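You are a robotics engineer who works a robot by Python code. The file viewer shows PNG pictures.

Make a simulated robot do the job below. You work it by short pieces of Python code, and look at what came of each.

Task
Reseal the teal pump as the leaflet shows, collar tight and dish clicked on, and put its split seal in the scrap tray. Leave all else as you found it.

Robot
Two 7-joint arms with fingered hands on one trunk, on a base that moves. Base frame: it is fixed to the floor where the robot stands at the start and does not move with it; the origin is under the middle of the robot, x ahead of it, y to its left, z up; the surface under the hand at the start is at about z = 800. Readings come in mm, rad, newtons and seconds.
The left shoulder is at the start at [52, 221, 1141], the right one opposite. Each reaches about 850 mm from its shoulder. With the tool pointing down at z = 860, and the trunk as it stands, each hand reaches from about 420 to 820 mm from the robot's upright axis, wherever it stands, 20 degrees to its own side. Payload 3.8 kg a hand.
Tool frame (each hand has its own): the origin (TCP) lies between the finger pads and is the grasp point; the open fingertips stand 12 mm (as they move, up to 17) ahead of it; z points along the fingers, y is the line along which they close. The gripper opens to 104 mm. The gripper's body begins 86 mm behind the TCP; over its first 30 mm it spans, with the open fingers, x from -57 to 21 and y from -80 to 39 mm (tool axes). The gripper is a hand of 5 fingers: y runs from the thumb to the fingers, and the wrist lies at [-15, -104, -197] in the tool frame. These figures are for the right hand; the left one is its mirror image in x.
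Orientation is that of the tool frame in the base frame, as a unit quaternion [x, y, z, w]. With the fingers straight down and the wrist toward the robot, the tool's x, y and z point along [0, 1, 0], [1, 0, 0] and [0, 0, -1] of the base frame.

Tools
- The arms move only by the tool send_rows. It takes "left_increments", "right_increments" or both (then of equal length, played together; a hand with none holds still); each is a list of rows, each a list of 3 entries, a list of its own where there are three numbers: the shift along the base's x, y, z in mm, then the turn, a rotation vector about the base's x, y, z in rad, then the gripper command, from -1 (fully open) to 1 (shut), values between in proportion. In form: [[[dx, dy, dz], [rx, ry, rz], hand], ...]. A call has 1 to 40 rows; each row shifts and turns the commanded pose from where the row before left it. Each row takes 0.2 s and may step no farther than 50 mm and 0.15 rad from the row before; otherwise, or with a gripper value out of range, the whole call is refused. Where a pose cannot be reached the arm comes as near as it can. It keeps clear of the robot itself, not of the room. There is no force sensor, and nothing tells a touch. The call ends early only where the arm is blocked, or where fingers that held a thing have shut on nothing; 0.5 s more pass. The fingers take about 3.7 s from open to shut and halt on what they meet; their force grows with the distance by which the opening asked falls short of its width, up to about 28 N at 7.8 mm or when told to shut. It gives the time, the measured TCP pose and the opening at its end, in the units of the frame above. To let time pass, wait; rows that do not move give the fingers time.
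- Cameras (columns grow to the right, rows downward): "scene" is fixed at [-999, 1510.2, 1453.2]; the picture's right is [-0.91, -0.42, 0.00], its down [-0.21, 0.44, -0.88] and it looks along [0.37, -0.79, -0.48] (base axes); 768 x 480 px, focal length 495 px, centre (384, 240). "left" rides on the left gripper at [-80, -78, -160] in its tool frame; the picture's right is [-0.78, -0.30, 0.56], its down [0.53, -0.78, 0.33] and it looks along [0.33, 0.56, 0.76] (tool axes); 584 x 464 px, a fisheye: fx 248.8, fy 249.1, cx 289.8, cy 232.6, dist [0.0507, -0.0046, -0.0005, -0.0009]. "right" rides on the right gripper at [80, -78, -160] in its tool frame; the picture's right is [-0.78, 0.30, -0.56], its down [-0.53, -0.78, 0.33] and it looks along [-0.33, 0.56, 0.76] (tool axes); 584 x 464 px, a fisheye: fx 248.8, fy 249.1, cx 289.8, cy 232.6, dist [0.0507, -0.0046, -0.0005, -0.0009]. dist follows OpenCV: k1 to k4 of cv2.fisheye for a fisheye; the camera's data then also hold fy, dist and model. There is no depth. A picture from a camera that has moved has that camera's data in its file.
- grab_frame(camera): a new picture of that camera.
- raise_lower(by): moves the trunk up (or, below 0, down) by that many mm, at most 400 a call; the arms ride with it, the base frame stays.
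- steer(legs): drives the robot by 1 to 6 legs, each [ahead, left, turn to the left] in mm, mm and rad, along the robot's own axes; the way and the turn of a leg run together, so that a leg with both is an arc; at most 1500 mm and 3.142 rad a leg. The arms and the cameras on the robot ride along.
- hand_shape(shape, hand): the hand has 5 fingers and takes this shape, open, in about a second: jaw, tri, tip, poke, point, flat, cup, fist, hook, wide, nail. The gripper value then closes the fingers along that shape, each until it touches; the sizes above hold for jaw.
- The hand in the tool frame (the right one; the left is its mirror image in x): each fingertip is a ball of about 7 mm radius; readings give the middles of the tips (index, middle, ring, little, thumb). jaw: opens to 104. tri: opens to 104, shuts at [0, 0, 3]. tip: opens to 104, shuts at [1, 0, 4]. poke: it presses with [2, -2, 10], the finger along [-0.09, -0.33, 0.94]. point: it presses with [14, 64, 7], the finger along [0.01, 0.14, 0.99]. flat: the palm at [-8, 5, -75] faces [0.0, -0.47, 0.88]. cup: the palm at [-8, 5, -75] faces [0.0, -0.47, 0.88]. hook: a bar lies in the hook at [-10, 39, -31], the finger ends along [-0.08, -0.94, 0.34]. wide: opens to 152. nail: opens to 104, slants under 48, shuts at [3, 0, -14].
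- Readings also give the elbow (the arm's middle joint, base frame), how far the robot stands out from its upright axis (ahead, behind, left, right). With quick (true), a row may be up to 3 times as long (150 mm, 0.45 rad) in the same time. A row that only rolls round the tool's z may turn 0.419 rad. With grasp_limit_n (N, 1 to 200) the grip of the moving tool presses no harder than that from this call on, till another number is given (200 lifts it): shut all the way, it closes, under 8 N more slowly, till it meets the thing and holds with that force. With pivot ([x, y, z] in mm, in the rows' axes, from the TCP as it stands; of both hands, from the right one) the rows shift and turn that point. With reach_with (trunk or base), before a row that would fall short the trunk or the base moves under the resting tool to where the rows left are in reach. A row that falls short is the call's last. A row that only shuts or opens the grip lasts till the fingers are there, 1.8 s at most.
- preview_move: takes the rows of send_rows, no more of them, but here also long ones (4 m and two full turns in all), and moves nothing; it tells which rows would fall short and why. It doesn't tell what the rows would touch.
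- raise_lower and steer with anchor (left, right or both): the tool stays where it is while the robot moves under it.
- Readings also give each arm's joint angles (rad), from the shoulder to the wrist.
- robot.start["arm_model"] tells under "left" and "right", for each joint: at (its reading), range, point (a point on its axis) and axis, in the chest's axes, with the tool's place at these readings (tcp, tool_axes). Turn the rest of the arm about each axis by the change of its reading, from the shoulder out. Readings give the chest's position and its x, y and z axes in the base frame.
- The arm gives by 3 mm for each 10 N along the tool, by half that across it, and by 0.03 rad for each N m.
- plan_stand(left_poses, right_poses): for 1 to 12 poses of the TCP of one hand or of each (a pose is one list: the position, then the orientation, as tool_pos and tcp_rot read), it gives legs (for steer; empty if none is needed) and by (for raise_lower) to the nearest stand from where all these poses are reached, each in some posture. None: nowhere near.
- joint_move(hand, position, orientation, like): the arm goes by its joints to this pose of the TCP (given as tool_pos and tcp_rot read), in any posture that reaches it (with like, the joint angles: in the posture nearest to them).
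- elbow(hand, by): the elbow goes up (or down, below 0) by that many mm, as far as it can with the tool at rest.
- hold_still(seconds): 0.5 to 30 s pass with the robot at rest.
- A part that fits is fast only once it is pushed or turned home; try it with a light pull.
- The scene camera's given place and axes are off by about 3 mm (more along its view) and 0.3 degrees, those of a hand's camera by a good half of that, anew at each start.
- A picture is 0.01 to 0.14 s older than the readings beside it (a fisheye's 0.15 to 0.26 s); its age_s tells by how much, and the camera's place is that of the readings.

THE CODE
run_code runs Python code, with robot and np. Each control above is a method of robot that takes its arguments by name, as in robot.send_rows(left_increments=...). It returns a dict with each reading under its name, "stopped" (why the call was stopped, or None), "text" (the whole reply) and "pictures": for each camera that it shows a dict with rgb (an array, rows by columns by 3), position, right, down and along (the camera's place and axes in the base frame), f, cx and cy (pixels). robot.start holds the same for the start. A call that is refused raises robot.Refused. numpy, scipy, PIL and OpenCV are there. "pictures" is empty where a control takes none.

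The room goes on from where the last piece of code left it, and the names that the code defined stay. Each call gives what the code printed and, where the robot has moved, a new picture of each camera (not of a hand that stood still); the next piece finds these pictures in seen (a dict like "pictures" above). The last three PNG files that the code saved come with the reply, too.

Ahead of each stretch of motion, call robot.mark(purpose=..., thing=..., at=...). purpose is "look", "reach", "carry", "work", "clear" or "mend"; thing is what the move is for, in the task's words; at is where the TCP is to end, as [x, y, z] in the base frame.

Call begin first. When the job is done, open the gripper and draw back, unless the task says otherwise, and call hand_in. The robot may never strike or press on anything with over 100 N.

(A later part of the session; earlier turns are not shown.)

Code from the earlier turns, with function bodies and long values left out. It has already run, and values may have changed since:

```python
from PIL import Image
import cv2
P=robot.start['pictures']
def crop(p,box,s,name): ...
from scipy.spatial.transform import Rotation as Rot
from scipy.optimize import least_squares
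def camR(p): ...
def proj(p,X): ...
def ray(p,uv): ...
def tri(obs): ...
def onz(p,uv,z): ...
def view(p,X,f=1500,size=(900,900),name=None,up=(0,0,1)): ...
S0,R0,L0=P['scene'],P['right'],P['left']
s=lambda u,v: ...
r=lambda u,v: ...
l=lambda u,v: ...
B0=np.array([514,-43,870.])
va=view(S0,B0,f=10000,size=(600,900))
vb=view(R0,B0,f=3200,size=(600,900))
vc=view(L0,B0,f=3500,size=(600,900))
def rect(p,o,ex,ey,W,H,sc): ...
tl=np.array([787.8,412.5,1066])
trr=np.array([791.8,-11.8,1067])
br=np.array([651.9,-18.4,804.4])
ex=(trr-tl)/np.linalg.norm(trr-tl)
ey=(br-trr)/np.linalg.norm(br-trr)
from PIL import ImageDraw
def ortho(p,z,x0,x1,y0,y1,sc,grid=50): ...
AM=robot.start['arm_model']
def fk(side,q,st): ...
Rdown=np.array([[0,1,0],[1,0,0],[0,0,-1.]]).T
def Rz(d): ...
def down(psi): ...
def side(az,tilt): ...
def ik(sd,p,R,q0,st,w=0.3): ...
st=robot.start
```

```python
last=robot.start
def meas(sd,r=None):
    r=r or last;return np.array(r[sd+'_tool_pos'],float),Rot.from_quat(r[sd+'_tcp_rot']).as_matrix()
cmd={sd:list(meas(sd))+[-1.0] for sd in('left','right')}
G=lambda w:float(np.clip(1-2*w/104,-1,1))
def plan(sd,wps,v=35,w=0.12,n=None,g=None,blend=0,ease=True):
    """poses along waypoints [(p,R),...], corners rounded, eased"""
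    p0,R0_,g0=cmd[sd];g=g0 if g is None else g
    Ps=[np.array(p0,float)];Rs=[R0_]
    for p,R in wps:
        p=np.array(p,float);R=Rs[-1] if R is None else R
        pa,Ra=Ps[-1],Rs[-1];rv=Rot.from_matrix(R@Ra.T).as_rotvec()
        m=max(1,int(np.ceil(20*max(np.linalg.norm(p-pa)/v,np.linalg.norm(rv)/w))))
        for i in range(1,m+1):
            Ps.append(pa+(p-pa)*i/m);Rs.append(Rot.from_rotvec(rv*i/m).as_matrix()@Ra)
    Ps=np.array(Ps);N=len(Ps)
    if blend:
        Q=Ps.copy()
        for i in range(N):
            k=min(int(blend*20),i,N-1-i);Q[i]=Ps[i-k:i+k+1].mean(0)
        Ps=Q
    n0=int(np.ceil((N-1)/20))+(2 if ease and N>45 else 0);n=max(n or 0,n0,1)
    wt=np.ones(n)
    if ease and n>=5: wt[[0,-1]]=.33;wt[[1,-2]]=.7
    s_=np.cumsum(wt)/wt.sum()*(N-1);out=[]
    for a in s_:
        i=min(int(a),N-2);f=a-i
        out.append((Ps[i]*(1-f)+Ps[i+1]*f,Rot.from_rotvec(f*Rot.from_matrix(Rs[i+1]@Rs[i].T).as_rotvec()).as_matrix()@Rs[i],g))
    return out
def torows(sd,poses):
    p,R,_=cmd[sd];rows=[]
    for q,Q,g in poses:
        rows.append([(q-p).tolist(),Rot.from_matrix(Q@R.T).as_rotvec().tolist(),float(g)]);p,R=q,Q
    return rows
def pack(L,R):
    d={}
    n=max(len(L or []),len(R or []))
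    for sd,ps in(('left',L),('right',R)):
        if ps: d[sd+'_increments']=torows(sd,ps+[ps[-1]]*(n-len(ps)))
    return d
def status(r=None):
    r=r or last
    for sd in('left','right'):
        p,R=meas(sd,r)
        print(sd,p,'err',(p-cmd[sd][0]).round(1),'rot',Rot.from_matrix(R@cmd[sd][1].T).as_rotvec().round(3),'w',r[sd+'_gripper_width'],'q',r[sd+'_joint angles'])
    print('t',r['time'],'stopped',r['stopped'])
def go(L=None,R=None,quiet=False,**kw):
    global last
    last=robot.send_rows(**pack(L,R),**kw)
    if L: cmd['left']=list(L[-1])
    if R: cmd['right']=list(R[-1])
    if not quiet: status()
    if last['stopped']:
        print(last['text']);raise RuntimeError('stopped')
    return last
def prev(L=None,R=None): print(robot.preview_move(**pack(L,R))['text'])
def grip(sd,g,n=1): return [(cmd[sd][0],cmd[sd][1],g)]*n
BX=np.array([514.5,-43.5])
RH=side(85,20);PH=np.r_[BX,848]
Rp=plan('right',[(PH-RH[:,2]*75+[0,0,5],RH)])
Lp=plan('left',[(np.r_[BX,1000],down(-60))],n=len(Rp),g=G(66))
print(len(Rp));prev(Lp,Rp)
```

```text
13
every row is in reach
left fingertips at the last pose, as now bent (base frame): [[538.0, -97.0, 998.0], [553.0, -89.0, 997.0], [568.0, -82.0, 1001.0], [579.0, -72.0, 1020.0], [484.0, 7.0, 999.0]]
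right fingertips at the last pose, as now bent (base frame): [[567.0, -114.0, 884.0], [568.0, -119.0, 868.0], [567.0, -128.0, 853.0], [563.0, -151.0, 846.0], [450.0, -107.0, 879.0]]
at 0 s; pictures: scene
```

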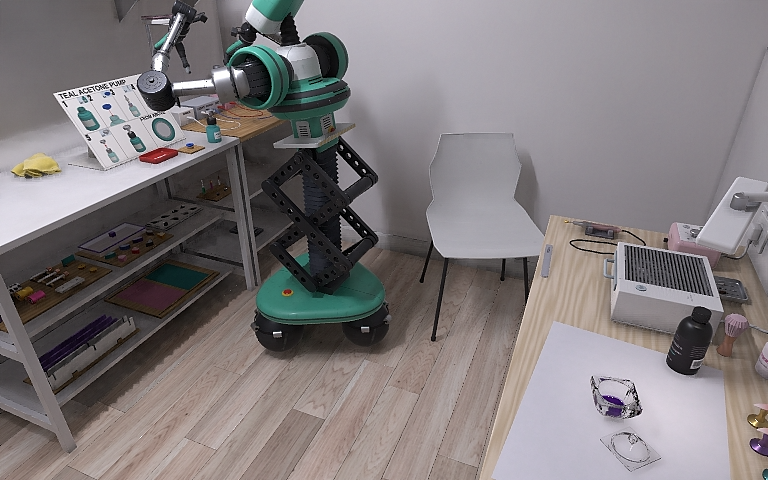

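```python
robot.mark(purpose='reach',thing='teal pump: bottle (right hand) and dish (left hand)',at=PH.tolist())
last=robot.hand_shape(shape='tri',hand='left');print(last['left_fingertips'])
go(Lp,Rp)
print(last['text'])
```

```text
[[-8.5, 58.0, 3.6], [9.3, 58.7, 3.5], [25.6, -8.6, -50.0], [36.5, -8.9, -56.3], [-0.4, -58.7, 1.8]]
left [ 513.7  -44.1 1000.1] err [-0.8 -0.6  0.1] rot [ 0.001 -0.002 -0.002] w 64.8 q [1.4, 0.412, -1.025, 1.686, 1.248, -1.356, 0.079]
right [ 509.6 -113.   880.3] err [1.2 0.7 1.6] rot [ 0.001  0.001 -0.   ] w 103.7 q [0.356, 1.026, -0.6, 1.934, -1.386, 0.251, -2.632]
t 4.0 stopped None
time: 4.0
left_tool_pos: [513.7, -44.1, 1000.1]
left_tcp_rot: [0.966, 0.258, 0.001, 0.0]
left_gripper_width: 64.8
left_shape: tri
left_fingertips: [[-8.4, 39.9, 3.8], [9.1, 39.6, 3.6], [25.0, -7.1, -55.7], [36.7, -8.1, -62.1], [0.3, -40.7, 3.1]]
left_joint angles: [1.4, 0.412, -1.025, 1.686, 1.248, -1.356, 0.079]
left_elbow: [319.5, 313.8, 1069.8]
right_tool_pos: [509.6, -113.0, 880.3]
right_tcp_rot: [0.604, 0.553, 0.423, -0.388]
right_gripper_width: 103.7
right_shape: jaw
right_fingertips: [[6.2, 57.4, 2.9], [-10.7, 59.2, 4.2], [-27.2, 59.2, 0.2], [-42.9, 57.6, -18.6], [0.0, -59.1, 1.7]]
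right_joint angles: [0.356, 1.026, -0.6, 1.934, -1.386, 0.251, -2.632]
right_elbow: [110.1, -460.7, 983.5]
left joints allow a turn about the tool's z of: [1.745, -2.793]
right joints allow a turn about the tool's z of: [0.0, -0.175]
trunk travel left (down, up): [-220.0, 237.0]
robot x, y, heading: [-1.8, -5.2, 0.002]
stands out: [583.0, 316.0, 389.0, 541.0]
chest position: [13.6, 0.6, 1147.1]
chest axes: [[0.9891, 0.0, -0.1473], [0.0, 1.0, 0.0], [0.1473, 0.0, 0.9891]]
at 4 s; pictures: scene, right, left
```

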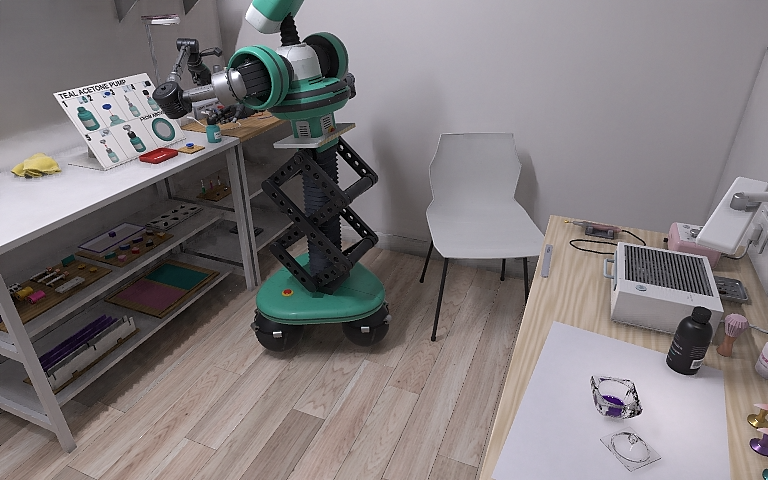

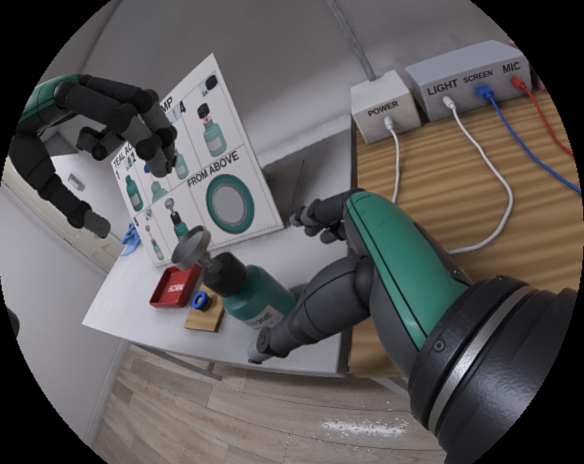

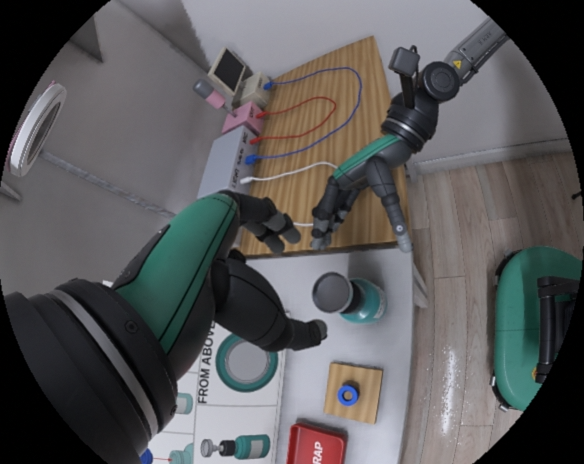

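```python
R1,L1=seen['right'],seen['left']
def circ(c,r,n=72):
    a=np.linspace(0,2*np.pi,n);return np.array(c,float)+r*np.stack([np.cos(a),np.sin(a),0*a],1)
def show(items,name,circles=(),pts=()):
    ims=[]
    for q in items:
        I=Image.fromarray(q['rgb']);d=ImageDraw.Draw(I)
        for c,r_ in circles:
            for u,v in proj(q,circ(c,r_)): d.ellipse([u-1,v-1,u+1,v+1],fill=(255,255,0))
        for X in pts:
            u,v=proj(q,X)[0];d.line([u-6,v,u+6,v],fill=(255,0,0));d.line([u,v-6,u,v+6],fill=(255,0,0))
        ims.append(np.array(I))
    Image.fromarray(np.hstack(ims)).save(name)
def vw(p,X,sc=7,size=(800,1000),gam=0.7):
    q=view(p,X,f=sc*np.linalg.norm(np.array(X)-p['position']),size=size)
    q['rgb']=(255*(q['rgb']/255.)**gam).astype(np.uint8);return q
va=vw(R1,[514,-43,880]);vb=vw(L1,[514,-43,880])
show([va,vb],'a.png')
show([va,vb],'b.png',[(np.r_[BX,937],20),(np.r_[BX,902],18),(np.r_[BX,879],18),(np.r_[BX,860],28),(np.r_[BX,805],28)])
```

```text
at 4 s; pictures: a.png, b.png
```

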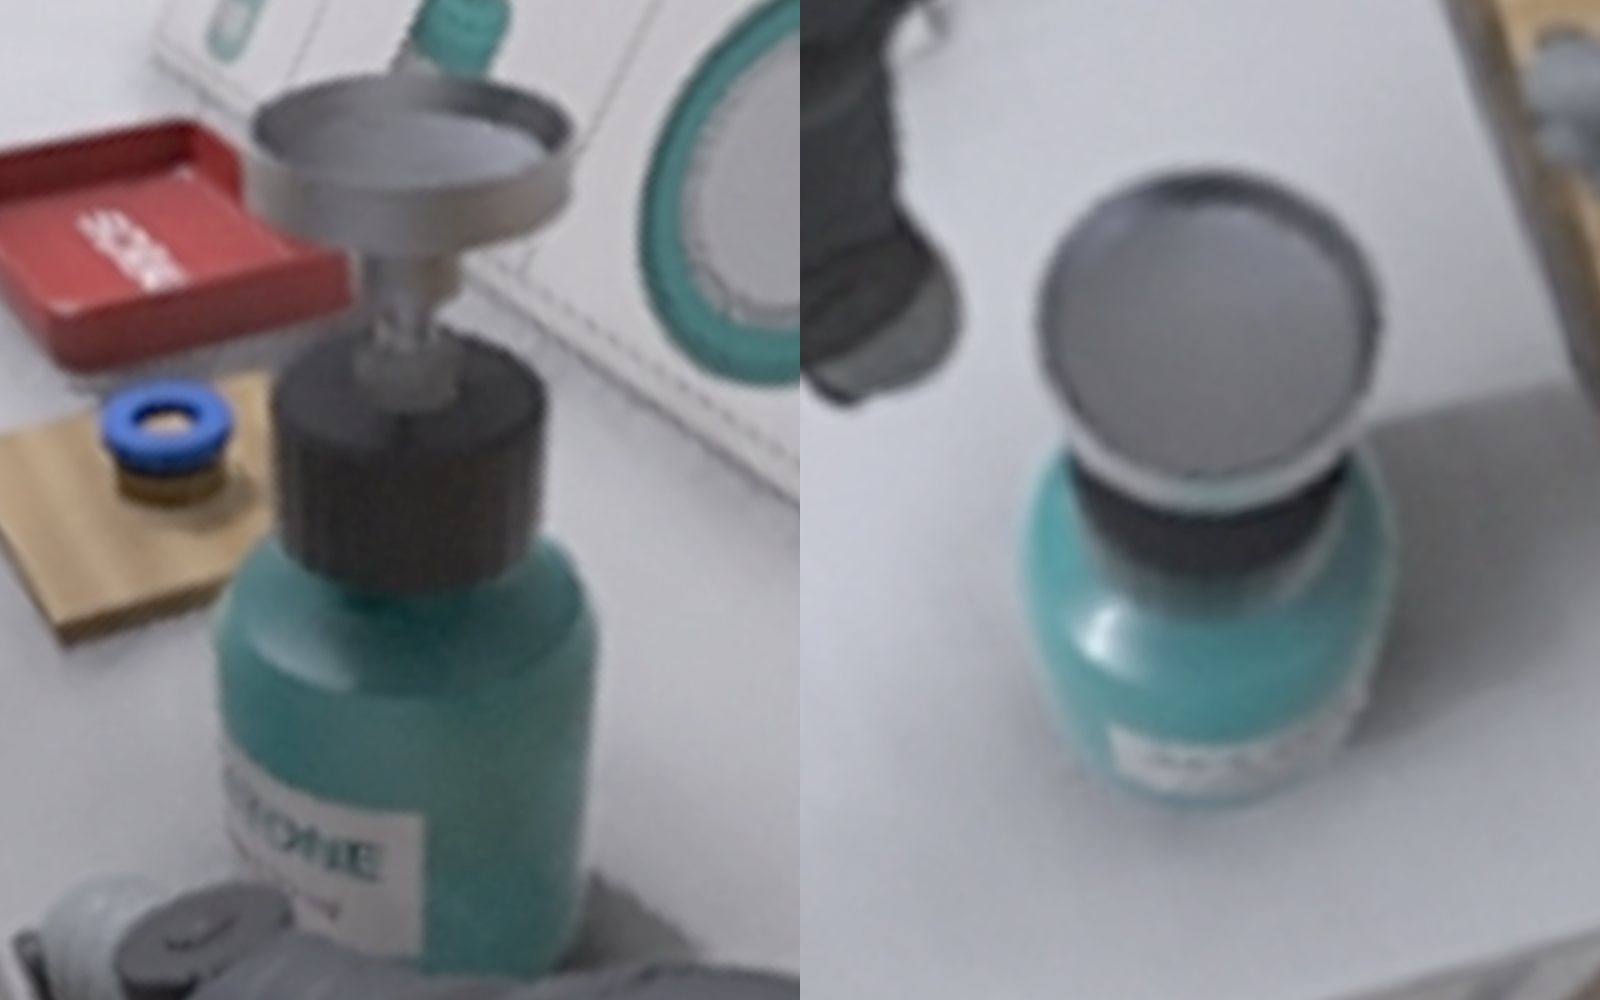

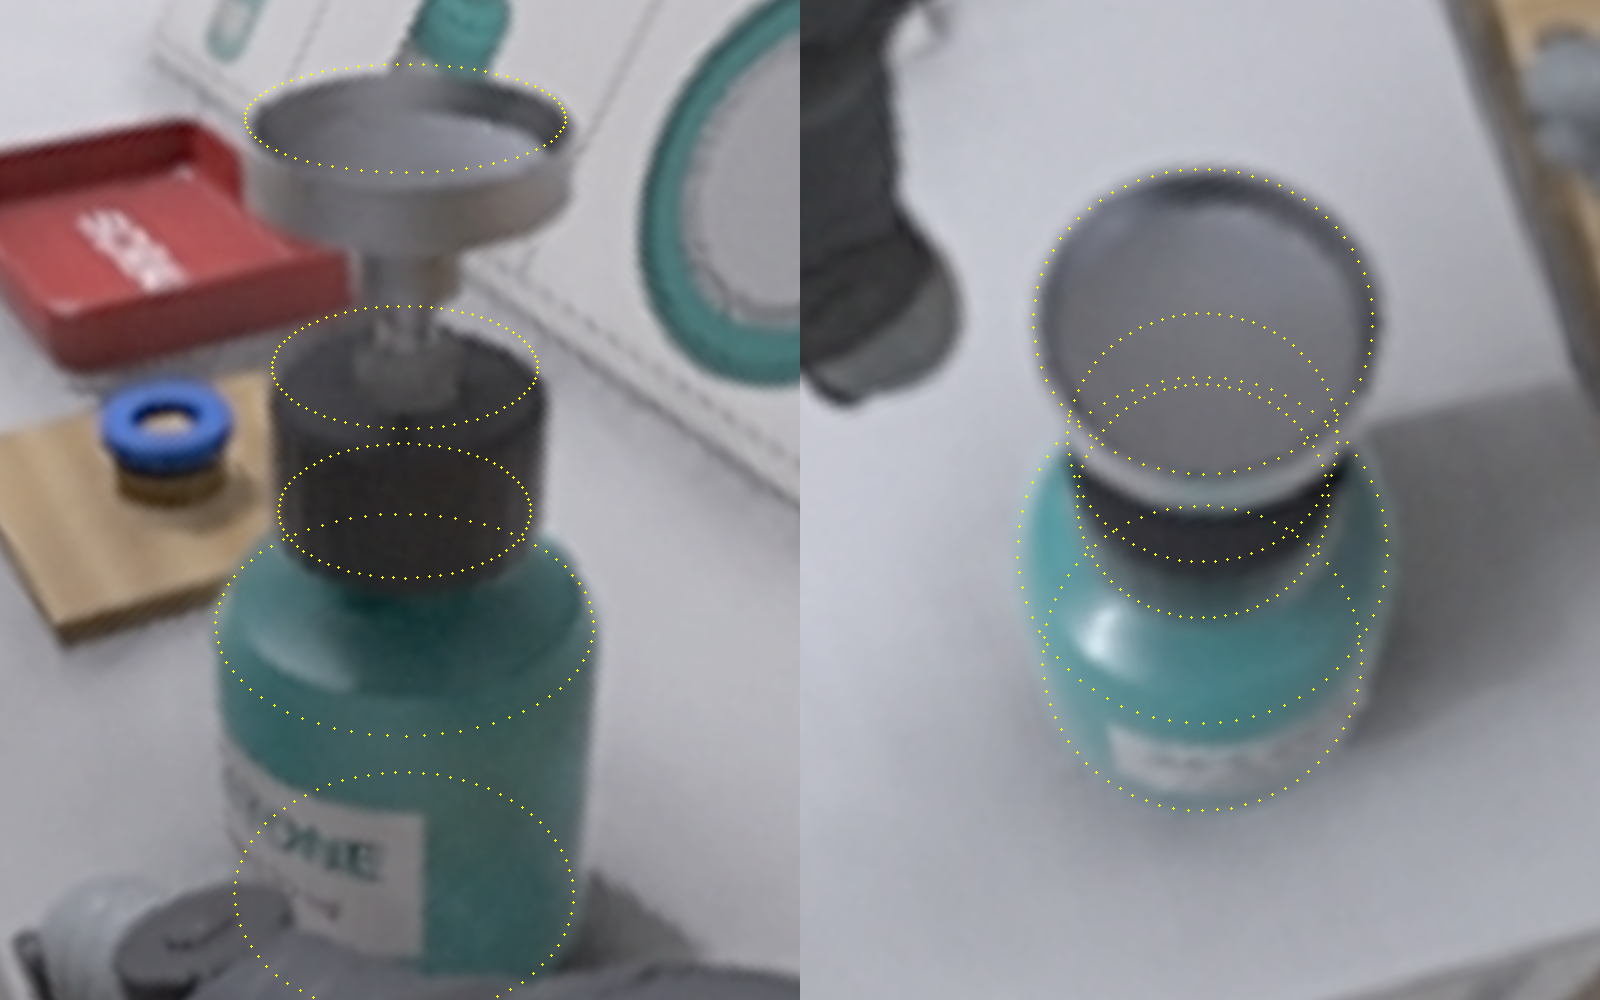

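```python
X,e=tri([(va,(410,130)),(vb,(410,322))]);print(X,e)
def zfront(q,c,r_,v):
    c=np.array(c[:2]);d=q['position'][:2]-c;d/=np.linalg.norm(d)
    o=least_squares(lambda z:proj(q,np.r_[c+d*r_,z[0]])[0,1]-v,[880.]);return round(o.x[0],1)
for nm,r_,v in [('dish top',20.5,186),('dish rim bottom',20.5,253),('hub bottom',7,320),('boss top',6.5,352),('collar top',18.5,453),('collar bottom',18.5,596)]:
    print(nm,zfront(va,X,r_,v))
vs=vw(L1,[523,86,826],sc=8,size=(800,800));vr=vw(R1,[523,86,826],sc=8,size=(800,800))
show([vr,vs],'a.png',[([523,86,826],15)])
```

```text
[514.6 -44.4 935.2] [-0.4  0.2  0.  -0.5]
dish top 935.9
dish rim bottom 927.6
hub bottom 912.3
boss top 907.4
collar top 899.2
collar bottom 877.0
at 4 s; pictures: a.png
```

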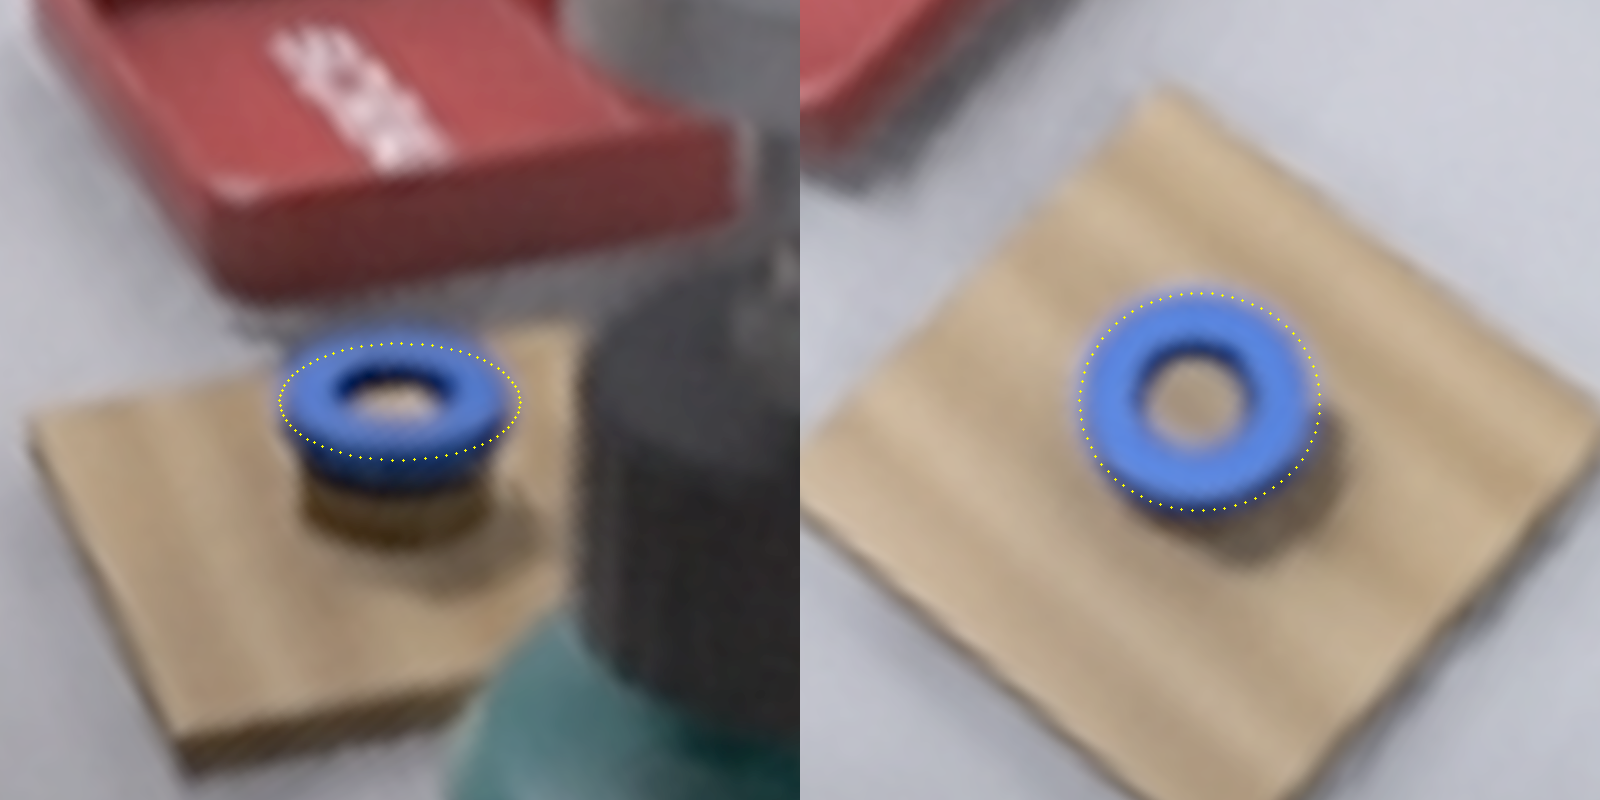

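```python
print(tri([(vr,(394,388)),(vs,(394,395))]), tri([(vr,(186,737)),(vs,(362,80))]))
BX=np.array([514.6,-44.4]);PH=np.r_[BX,850.5]
robot.mark(purpose='reach',thing='teal pump: bottle (right hand) and dish (left hand)',at=PH.tolist())
Rp=plan('right',[(PH,RH)],v=18,g=G(80))
Lp=plan('left',[(np.r_[BX,950],down(-60))],n=len(Rp),g=G(60))
go(Lp,Rp+[(PH,RH,G(62))]*2)
R2,L2=robot.grab_frame(camera='right')['pictures']['right'],robot.grab_frame(camera='left')['pictures']['left']
va=vw(R2,[514,-43,880],sc=5);vb=vw(L2,[514,-43,880],sc=5)
show([va,vb],'a.png')
```

```text
(array([522.4,  86.5, 827.5]), array([ 0.3, -0.1, -0.3,  0.2])) (array([550.8, 158.6, 735.5]), array([ 237.4,  -80.8, -183.5,  172.2]))
left [513.4 -45.1 950.4] err [-1.2 -0.7  0.4] rot [0. 0. 0.] w 59.4 q [1.309, 0.433, -1.065, 1.702, 1.183, -1.278, 0.063]
right [515.  -44.3 850.6] err [0.4 0.1 0.1] rot [-0.002  0.     0.001] w 64.0 q [0.433, 0.824, -0.73, 1.874, -1.946, 0.243, -2.204]
t 7.3 stopped None
at 7 s; pictures: scene, right, left, a.png
```

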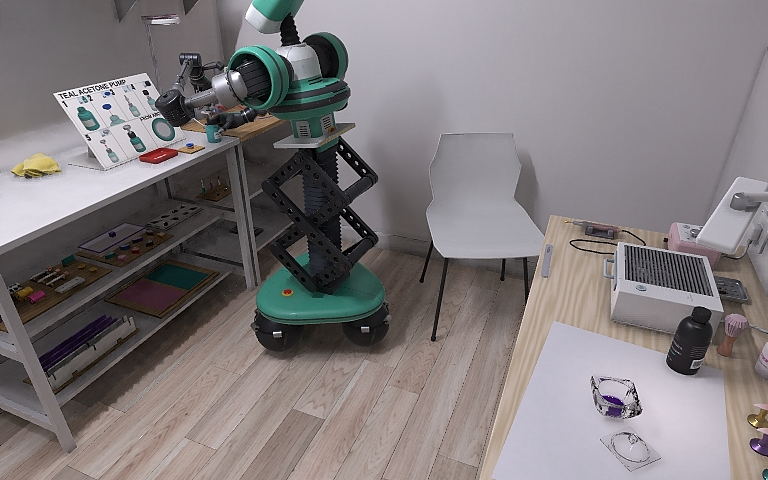

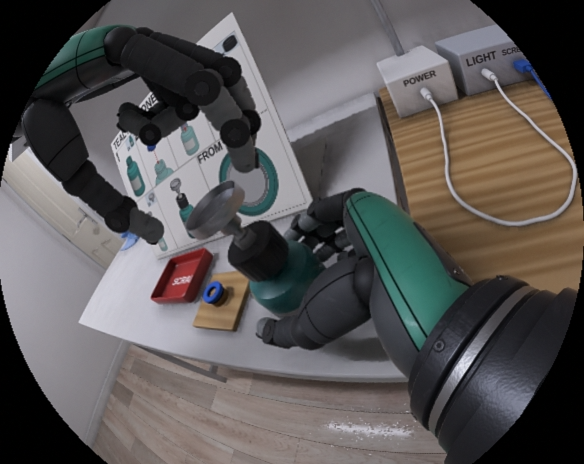

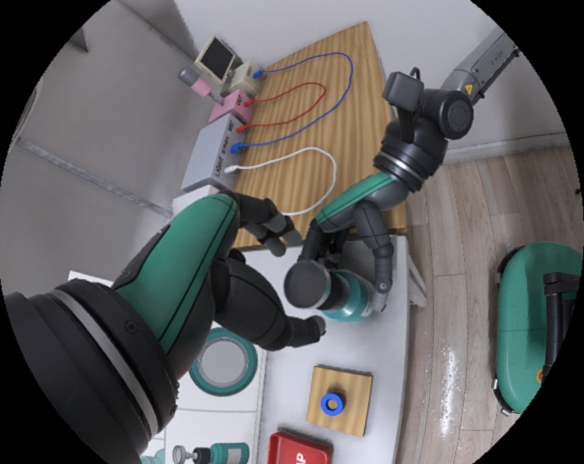

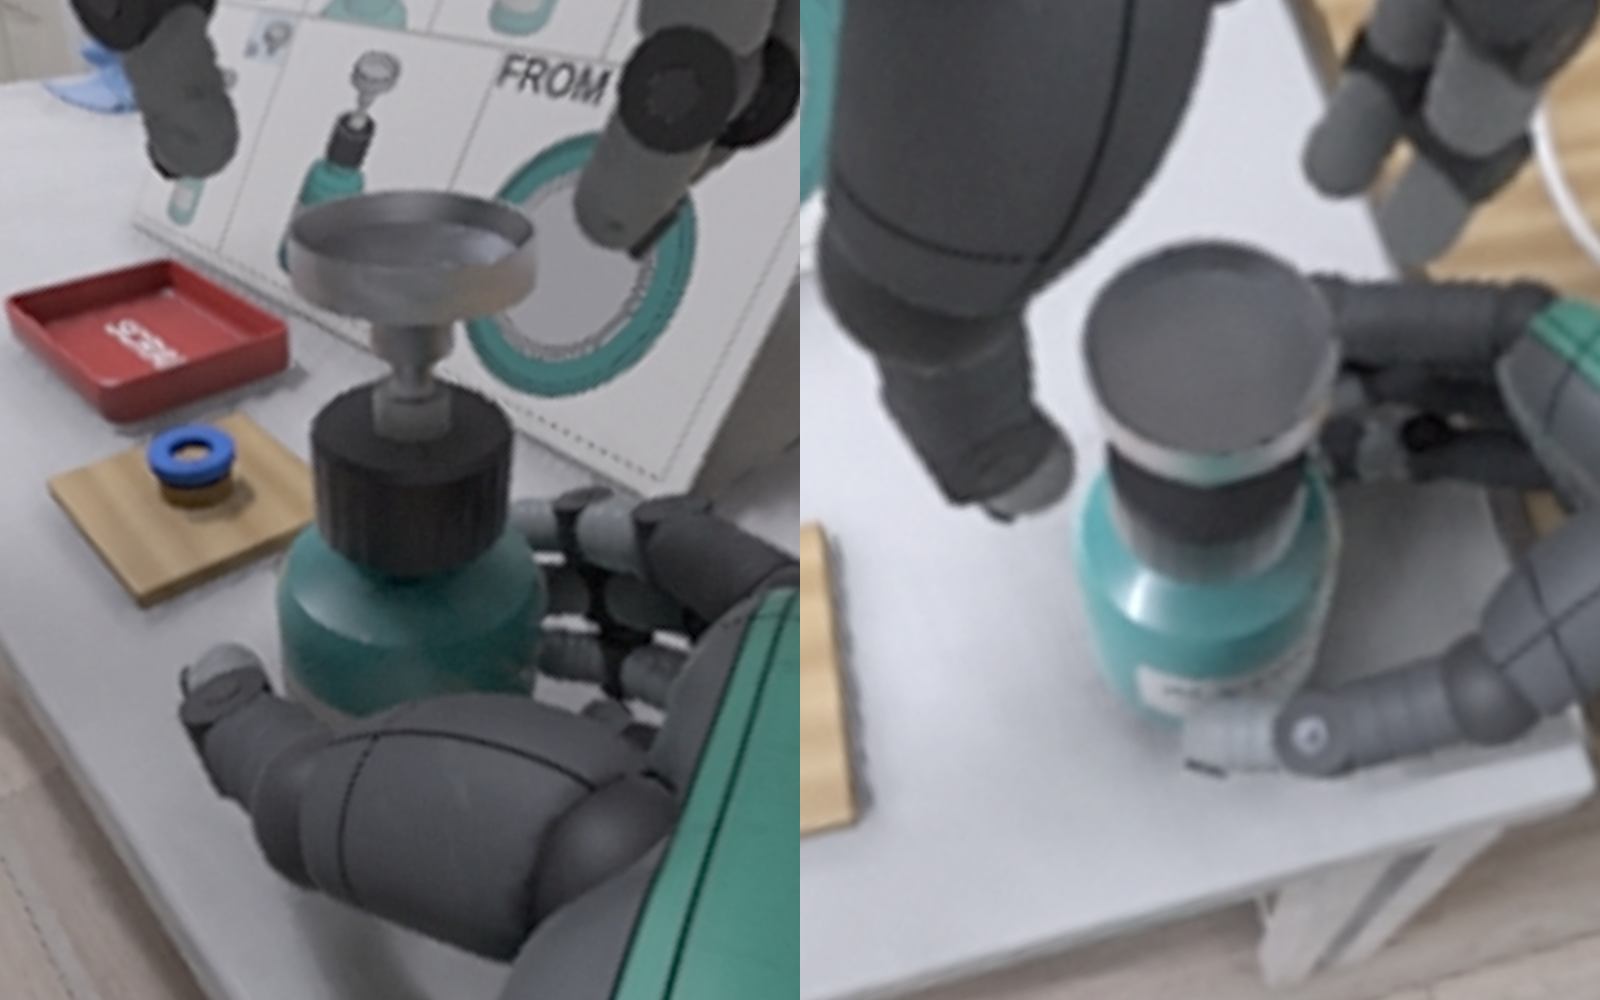

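```python
def tips(sd,r=None):
    r=r or last;p,R=meas(sd,r);return p+np.array(r[sd+'_fingertips'])@R.T
def grab(): return robot.grab_frame(camera='right')['pictures']['right'],robot.grab_frame(camera='left')['pictures']['left']
print(last['right_fingertips'],tips('right').round(1))
go(R=grip('right',1.0,2))
print(last['right_fingertips'],tips('right').round(1))
R3,L3=grab()
va=vw(R3,[514,-43,900],sc=6);vb=vw(L3,[514,-43,900],sc=6)
show([va,vb],'a.png',[(np.r_[BX,935.5],20.5),(np.r_[BX,899.2],18.5)],list(tips('left'))+list(tips('right')))
```

```text
[[6.3, 39.7, 3.6], [-10.9, 37.6, 3.1], [-27.8, 39.2, -0.3], [-43.3, 39.6, -11.8], [0.2, -40.6, 3.4]] [[555.  -42.2 855.3]
 [552.4 -48.4 839.3]
 [553.2 -57.5 824.6]
 [552.2 -73.6 814. ]
 [474.8 -37.5 849.6]]
left [513.4 -45.  950.4] err [-1.2 -0.6  0.4] rot [0. 0. 0.] w 59.4 q [1.309, 0.433, -1.065, 1.702, 1.183, -1.278, 0.063]
right [515.1 -44.2 850.9] err [0.5 0.2 0.4] rot [-0.    -0.002  0.001] w 45.6 q [0.433, 0.824, -0.73, 1.874, -1.946, 0.241, -2.208]
t 8.8 stopped None
[[6.0, 32.7, 4.2], [-11.2, 32.6, 4.0], [-27.8, 33.1, 0.4], [-43.2, 28.6, -11.6], [-0.2, -31.7, 2.6]] [[548.2 -41.  855.2]
 [547.6 -47.1 839.1]
 [547.3 -56.1 824.7]
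 [541.5 -72.2 814.3]
 [483.7 -39.1 849.8]]
at 9 s; pictures: scene, right, a.png
```

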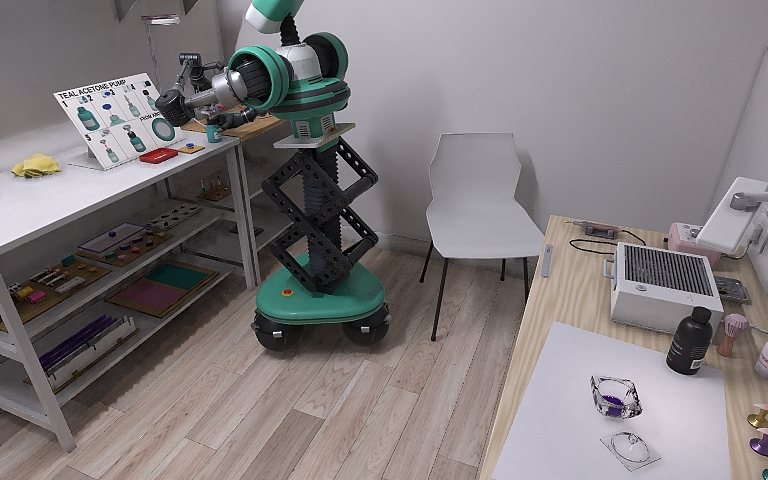

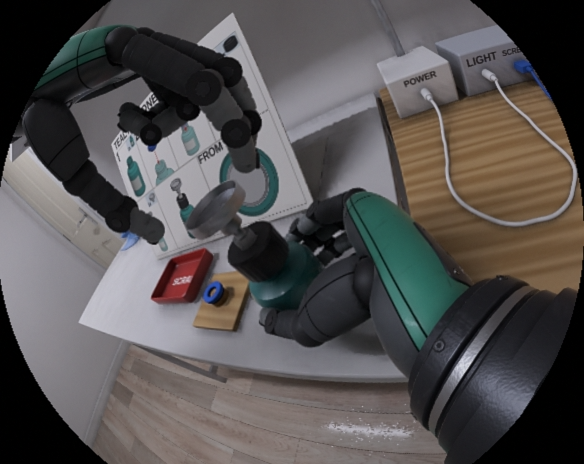

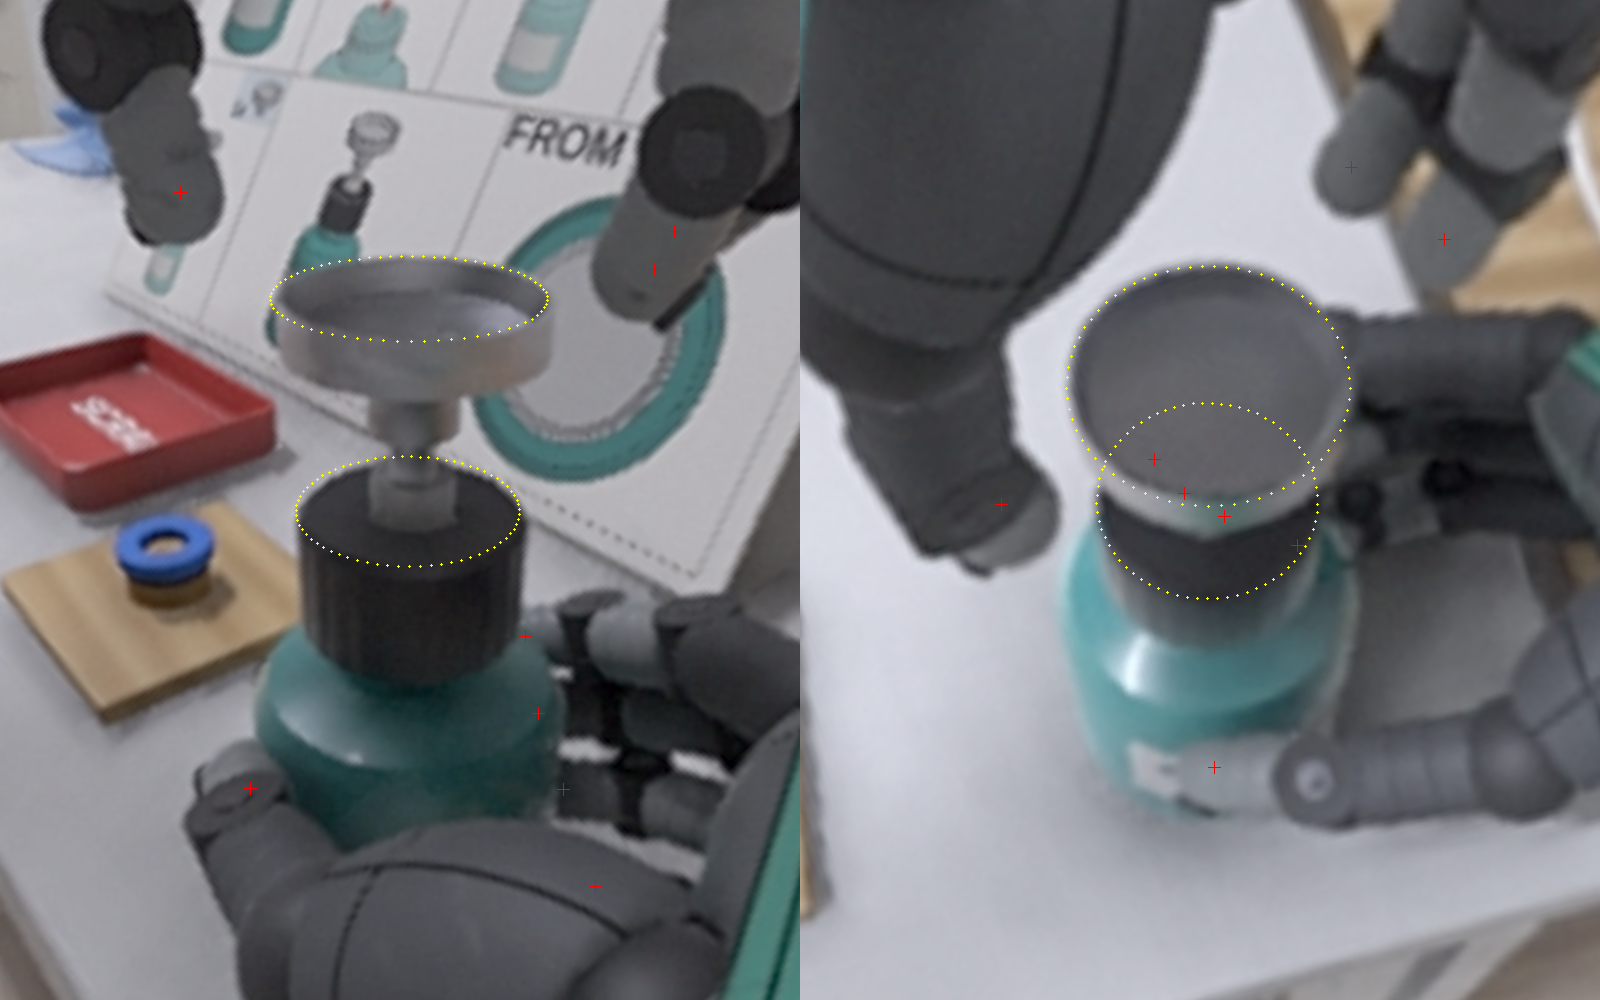

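```python
cmd['left'][0]=cmd['left'][0]+[-1.0,-0.6,0.3];cmd['right'][0]=cmd['right'][0]+[0.5,0.2,0.3]
PH=cmd['right'][0].copy()
BX=np.array([515.2,-44.6])
robot.mark(purpose='reach',thing='dish',at=[*BX,935])
Lp=plan('left',[(np.r_[BX,935],None)],v=8,g=G(50))
go(Lp+[(Lp[-1][0],Lp[-1][1],1.0)]*2,grasp_limit_n=20)
print(last['left_fingertips'])
R4,L4=grab()
va=vw(R4,[514,-43,915],sc=7);vb=vw(L4,[514,-43,915],sc=7)
show([va,vb],'a.png',[(np.r_[BX,935.5],20.5),(np.r_[BX,899.2],18.5)],list(tips('left')))
```

```text
left [514.3 -43.9 933.8] err [-0.9  0.7 -1.2] rot [0.002 0.001 0.   ] w 34.4 q [1.285, 0.436, -1.077, 1.695, 1.166, -1.251, 0.051]
right [515.  -44.3 850.9] err [-0.1 -0.1  0.1] rot [-0.001 -0.003  0.002] w 44.6 q [0.433, 0.824, -0.73, 1.874, -1.948, 0.243, -2.206]
t 10.9 stopped None
[[-9.3, 23.9, 3.8], [8.5, 25.3, 4.4], [24.9, -7.3, -60.9], [36.3, -7.1, -67.4], [0.2, -24.6, 2.5]]
at 11 s; pictures: scene, left, a.png
```

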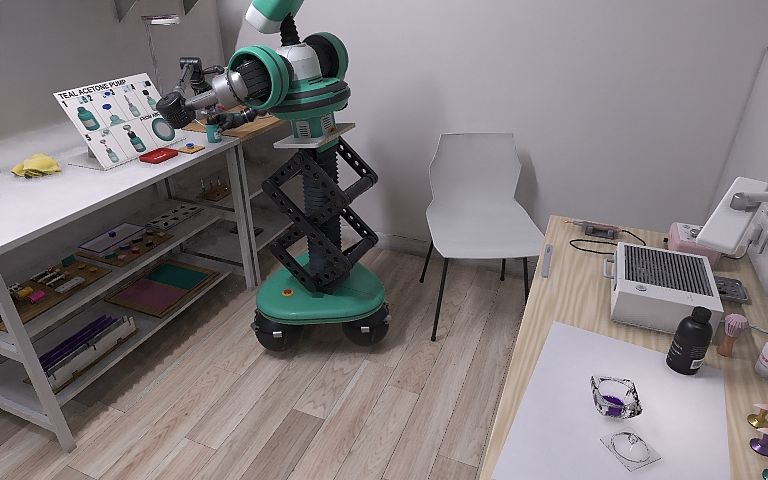

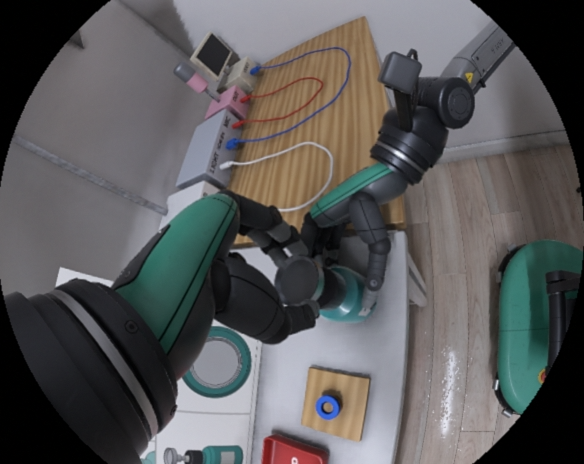

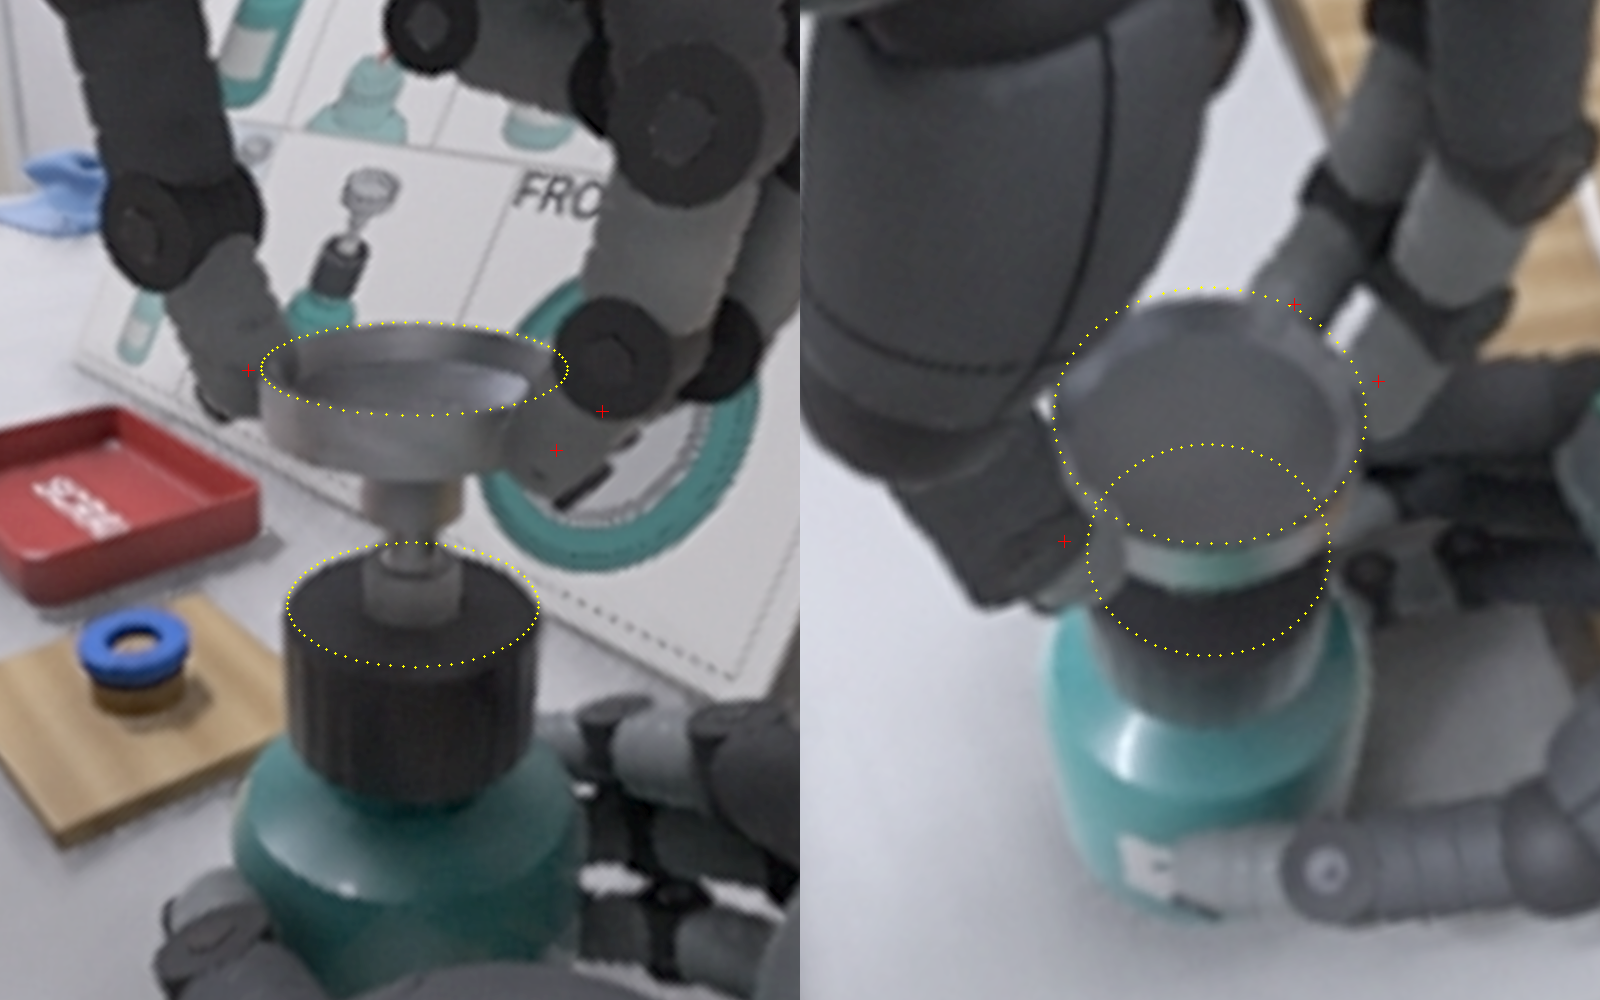

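```python
dish_grip=(meas('left'),np.array(last['left_fingertips']))
robot.mark(purpose='work',thing='dish',at=[*BX,965])
p0,Rl,g=cmd['left']
go([(p0+[0,0,dz],Rl,g) for dz in(2,4,7,10,13,16,20,25,30)])
print(last['left_fingertips'])
R5,L5=grab()
va=vw(R5,[514,-43,925],sc=7);vb=vw(L5,[514,-43,925],sc=7)
show([va,vb],'a.png',[(np.r_[BX,965.5],20.5),(np.r_[BX,899.2],18.5)],list(tips('left')))
```

```text
left [515.5 -44.6 964.5] err [ 0.3  0.  -0.5] rot [0. 0. 0.] w 32.1 q [1.349, 0.429, -1.065, 1.691, 1.213, -1.293, 0.068]
right [515.3 -44.4 850.8] err [ 0.2 -0.2  0. ] rot [-0.001 -0.003  0.002] w 44.6 q [0.433, 0.824, -0.73, 1.874, -1.948, 0.243, -2.204]
t 13.0 stopped None
[[-9.5, 23.4, 3.9], [8.5, 25.3, 4.4], [25.2, -5.6, -66.1], [37.3, -5.6, -70.7], [0.3, -23.9, 2.3]]
at 13 s; pictures: scene, left, a.png
```

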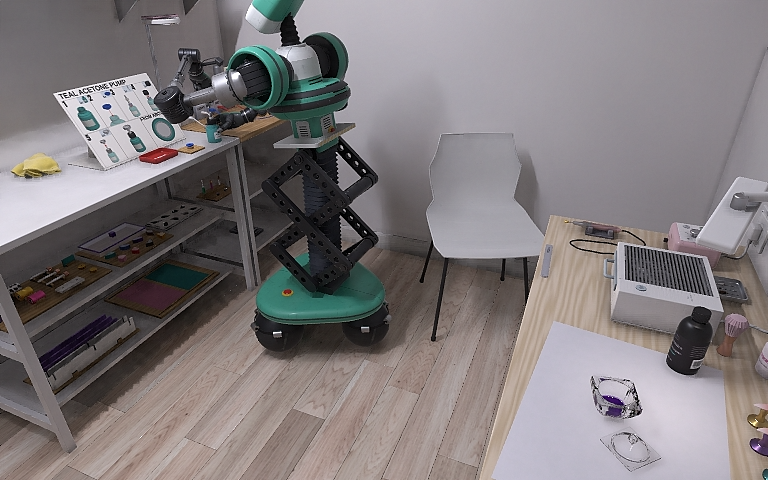

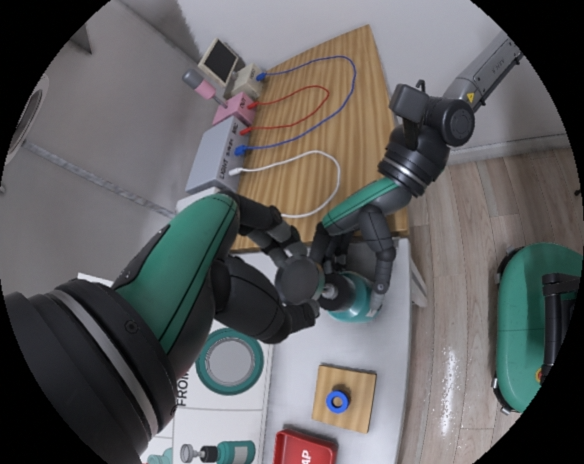

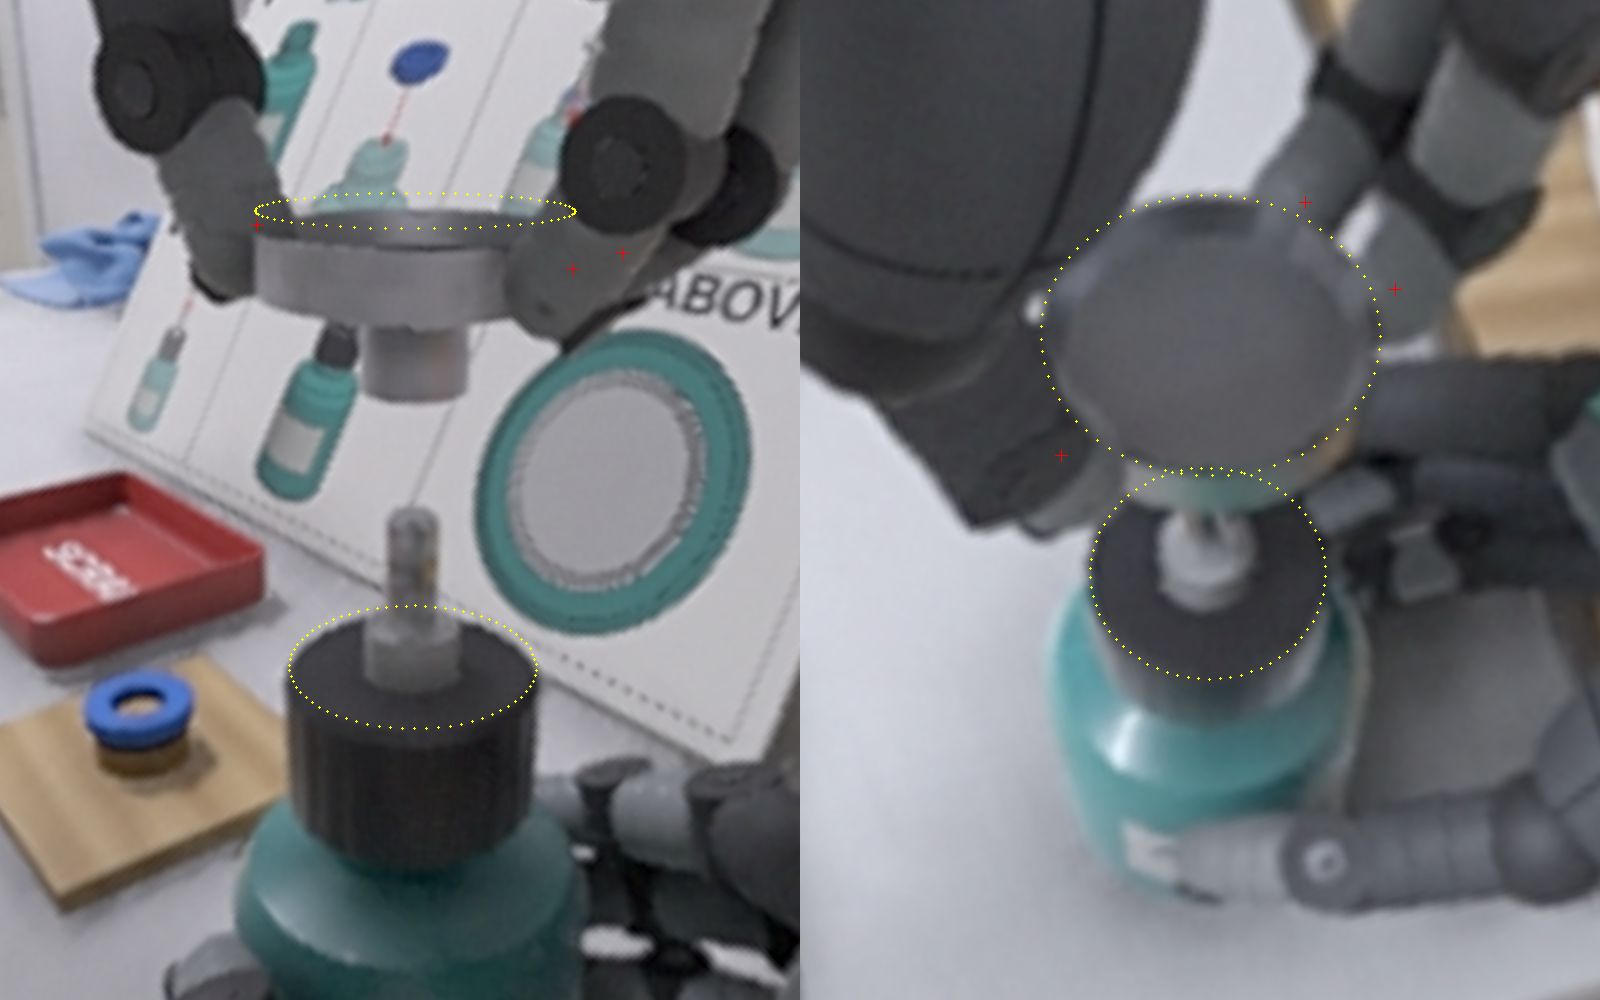

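```python
for nm,r_,v in [('dish top',20.5,248),('rim bottom',20.5,327),('hub bottom',7,402),('spigot top',0,512),('collar top',18.5,742),('collar bottom',18.5,868),('boss top',6.5,645)]:
    print(nm,zfront(va,BX,r_,v))
vr=vw(R5,[510,75,810],sc=7,size=(900,800));vs=vw(L5,[510,75,810],sc=7,size=(900,800))
show([vr,vs],'a.png')
vr2=vw(R5,[650,-18,804],sc=7,size=(900,500));vs2=vw(L1,[650,-18,804],sc=7,size=(450,500));vs3=vw(L0,[650,-18,804],sc=7,size=(450,500))
show([vr2,vs2,vs3],'b.png',pts=[[650,-18,804]])
```

```text
dish top 963.4
rim bottom 954.4
hub bottom 941.6
spigot top 923.4
collar top 897.1
collar bottom 876.1
boss top 905.5
at 13 s; pictures: a.png, b.png
```

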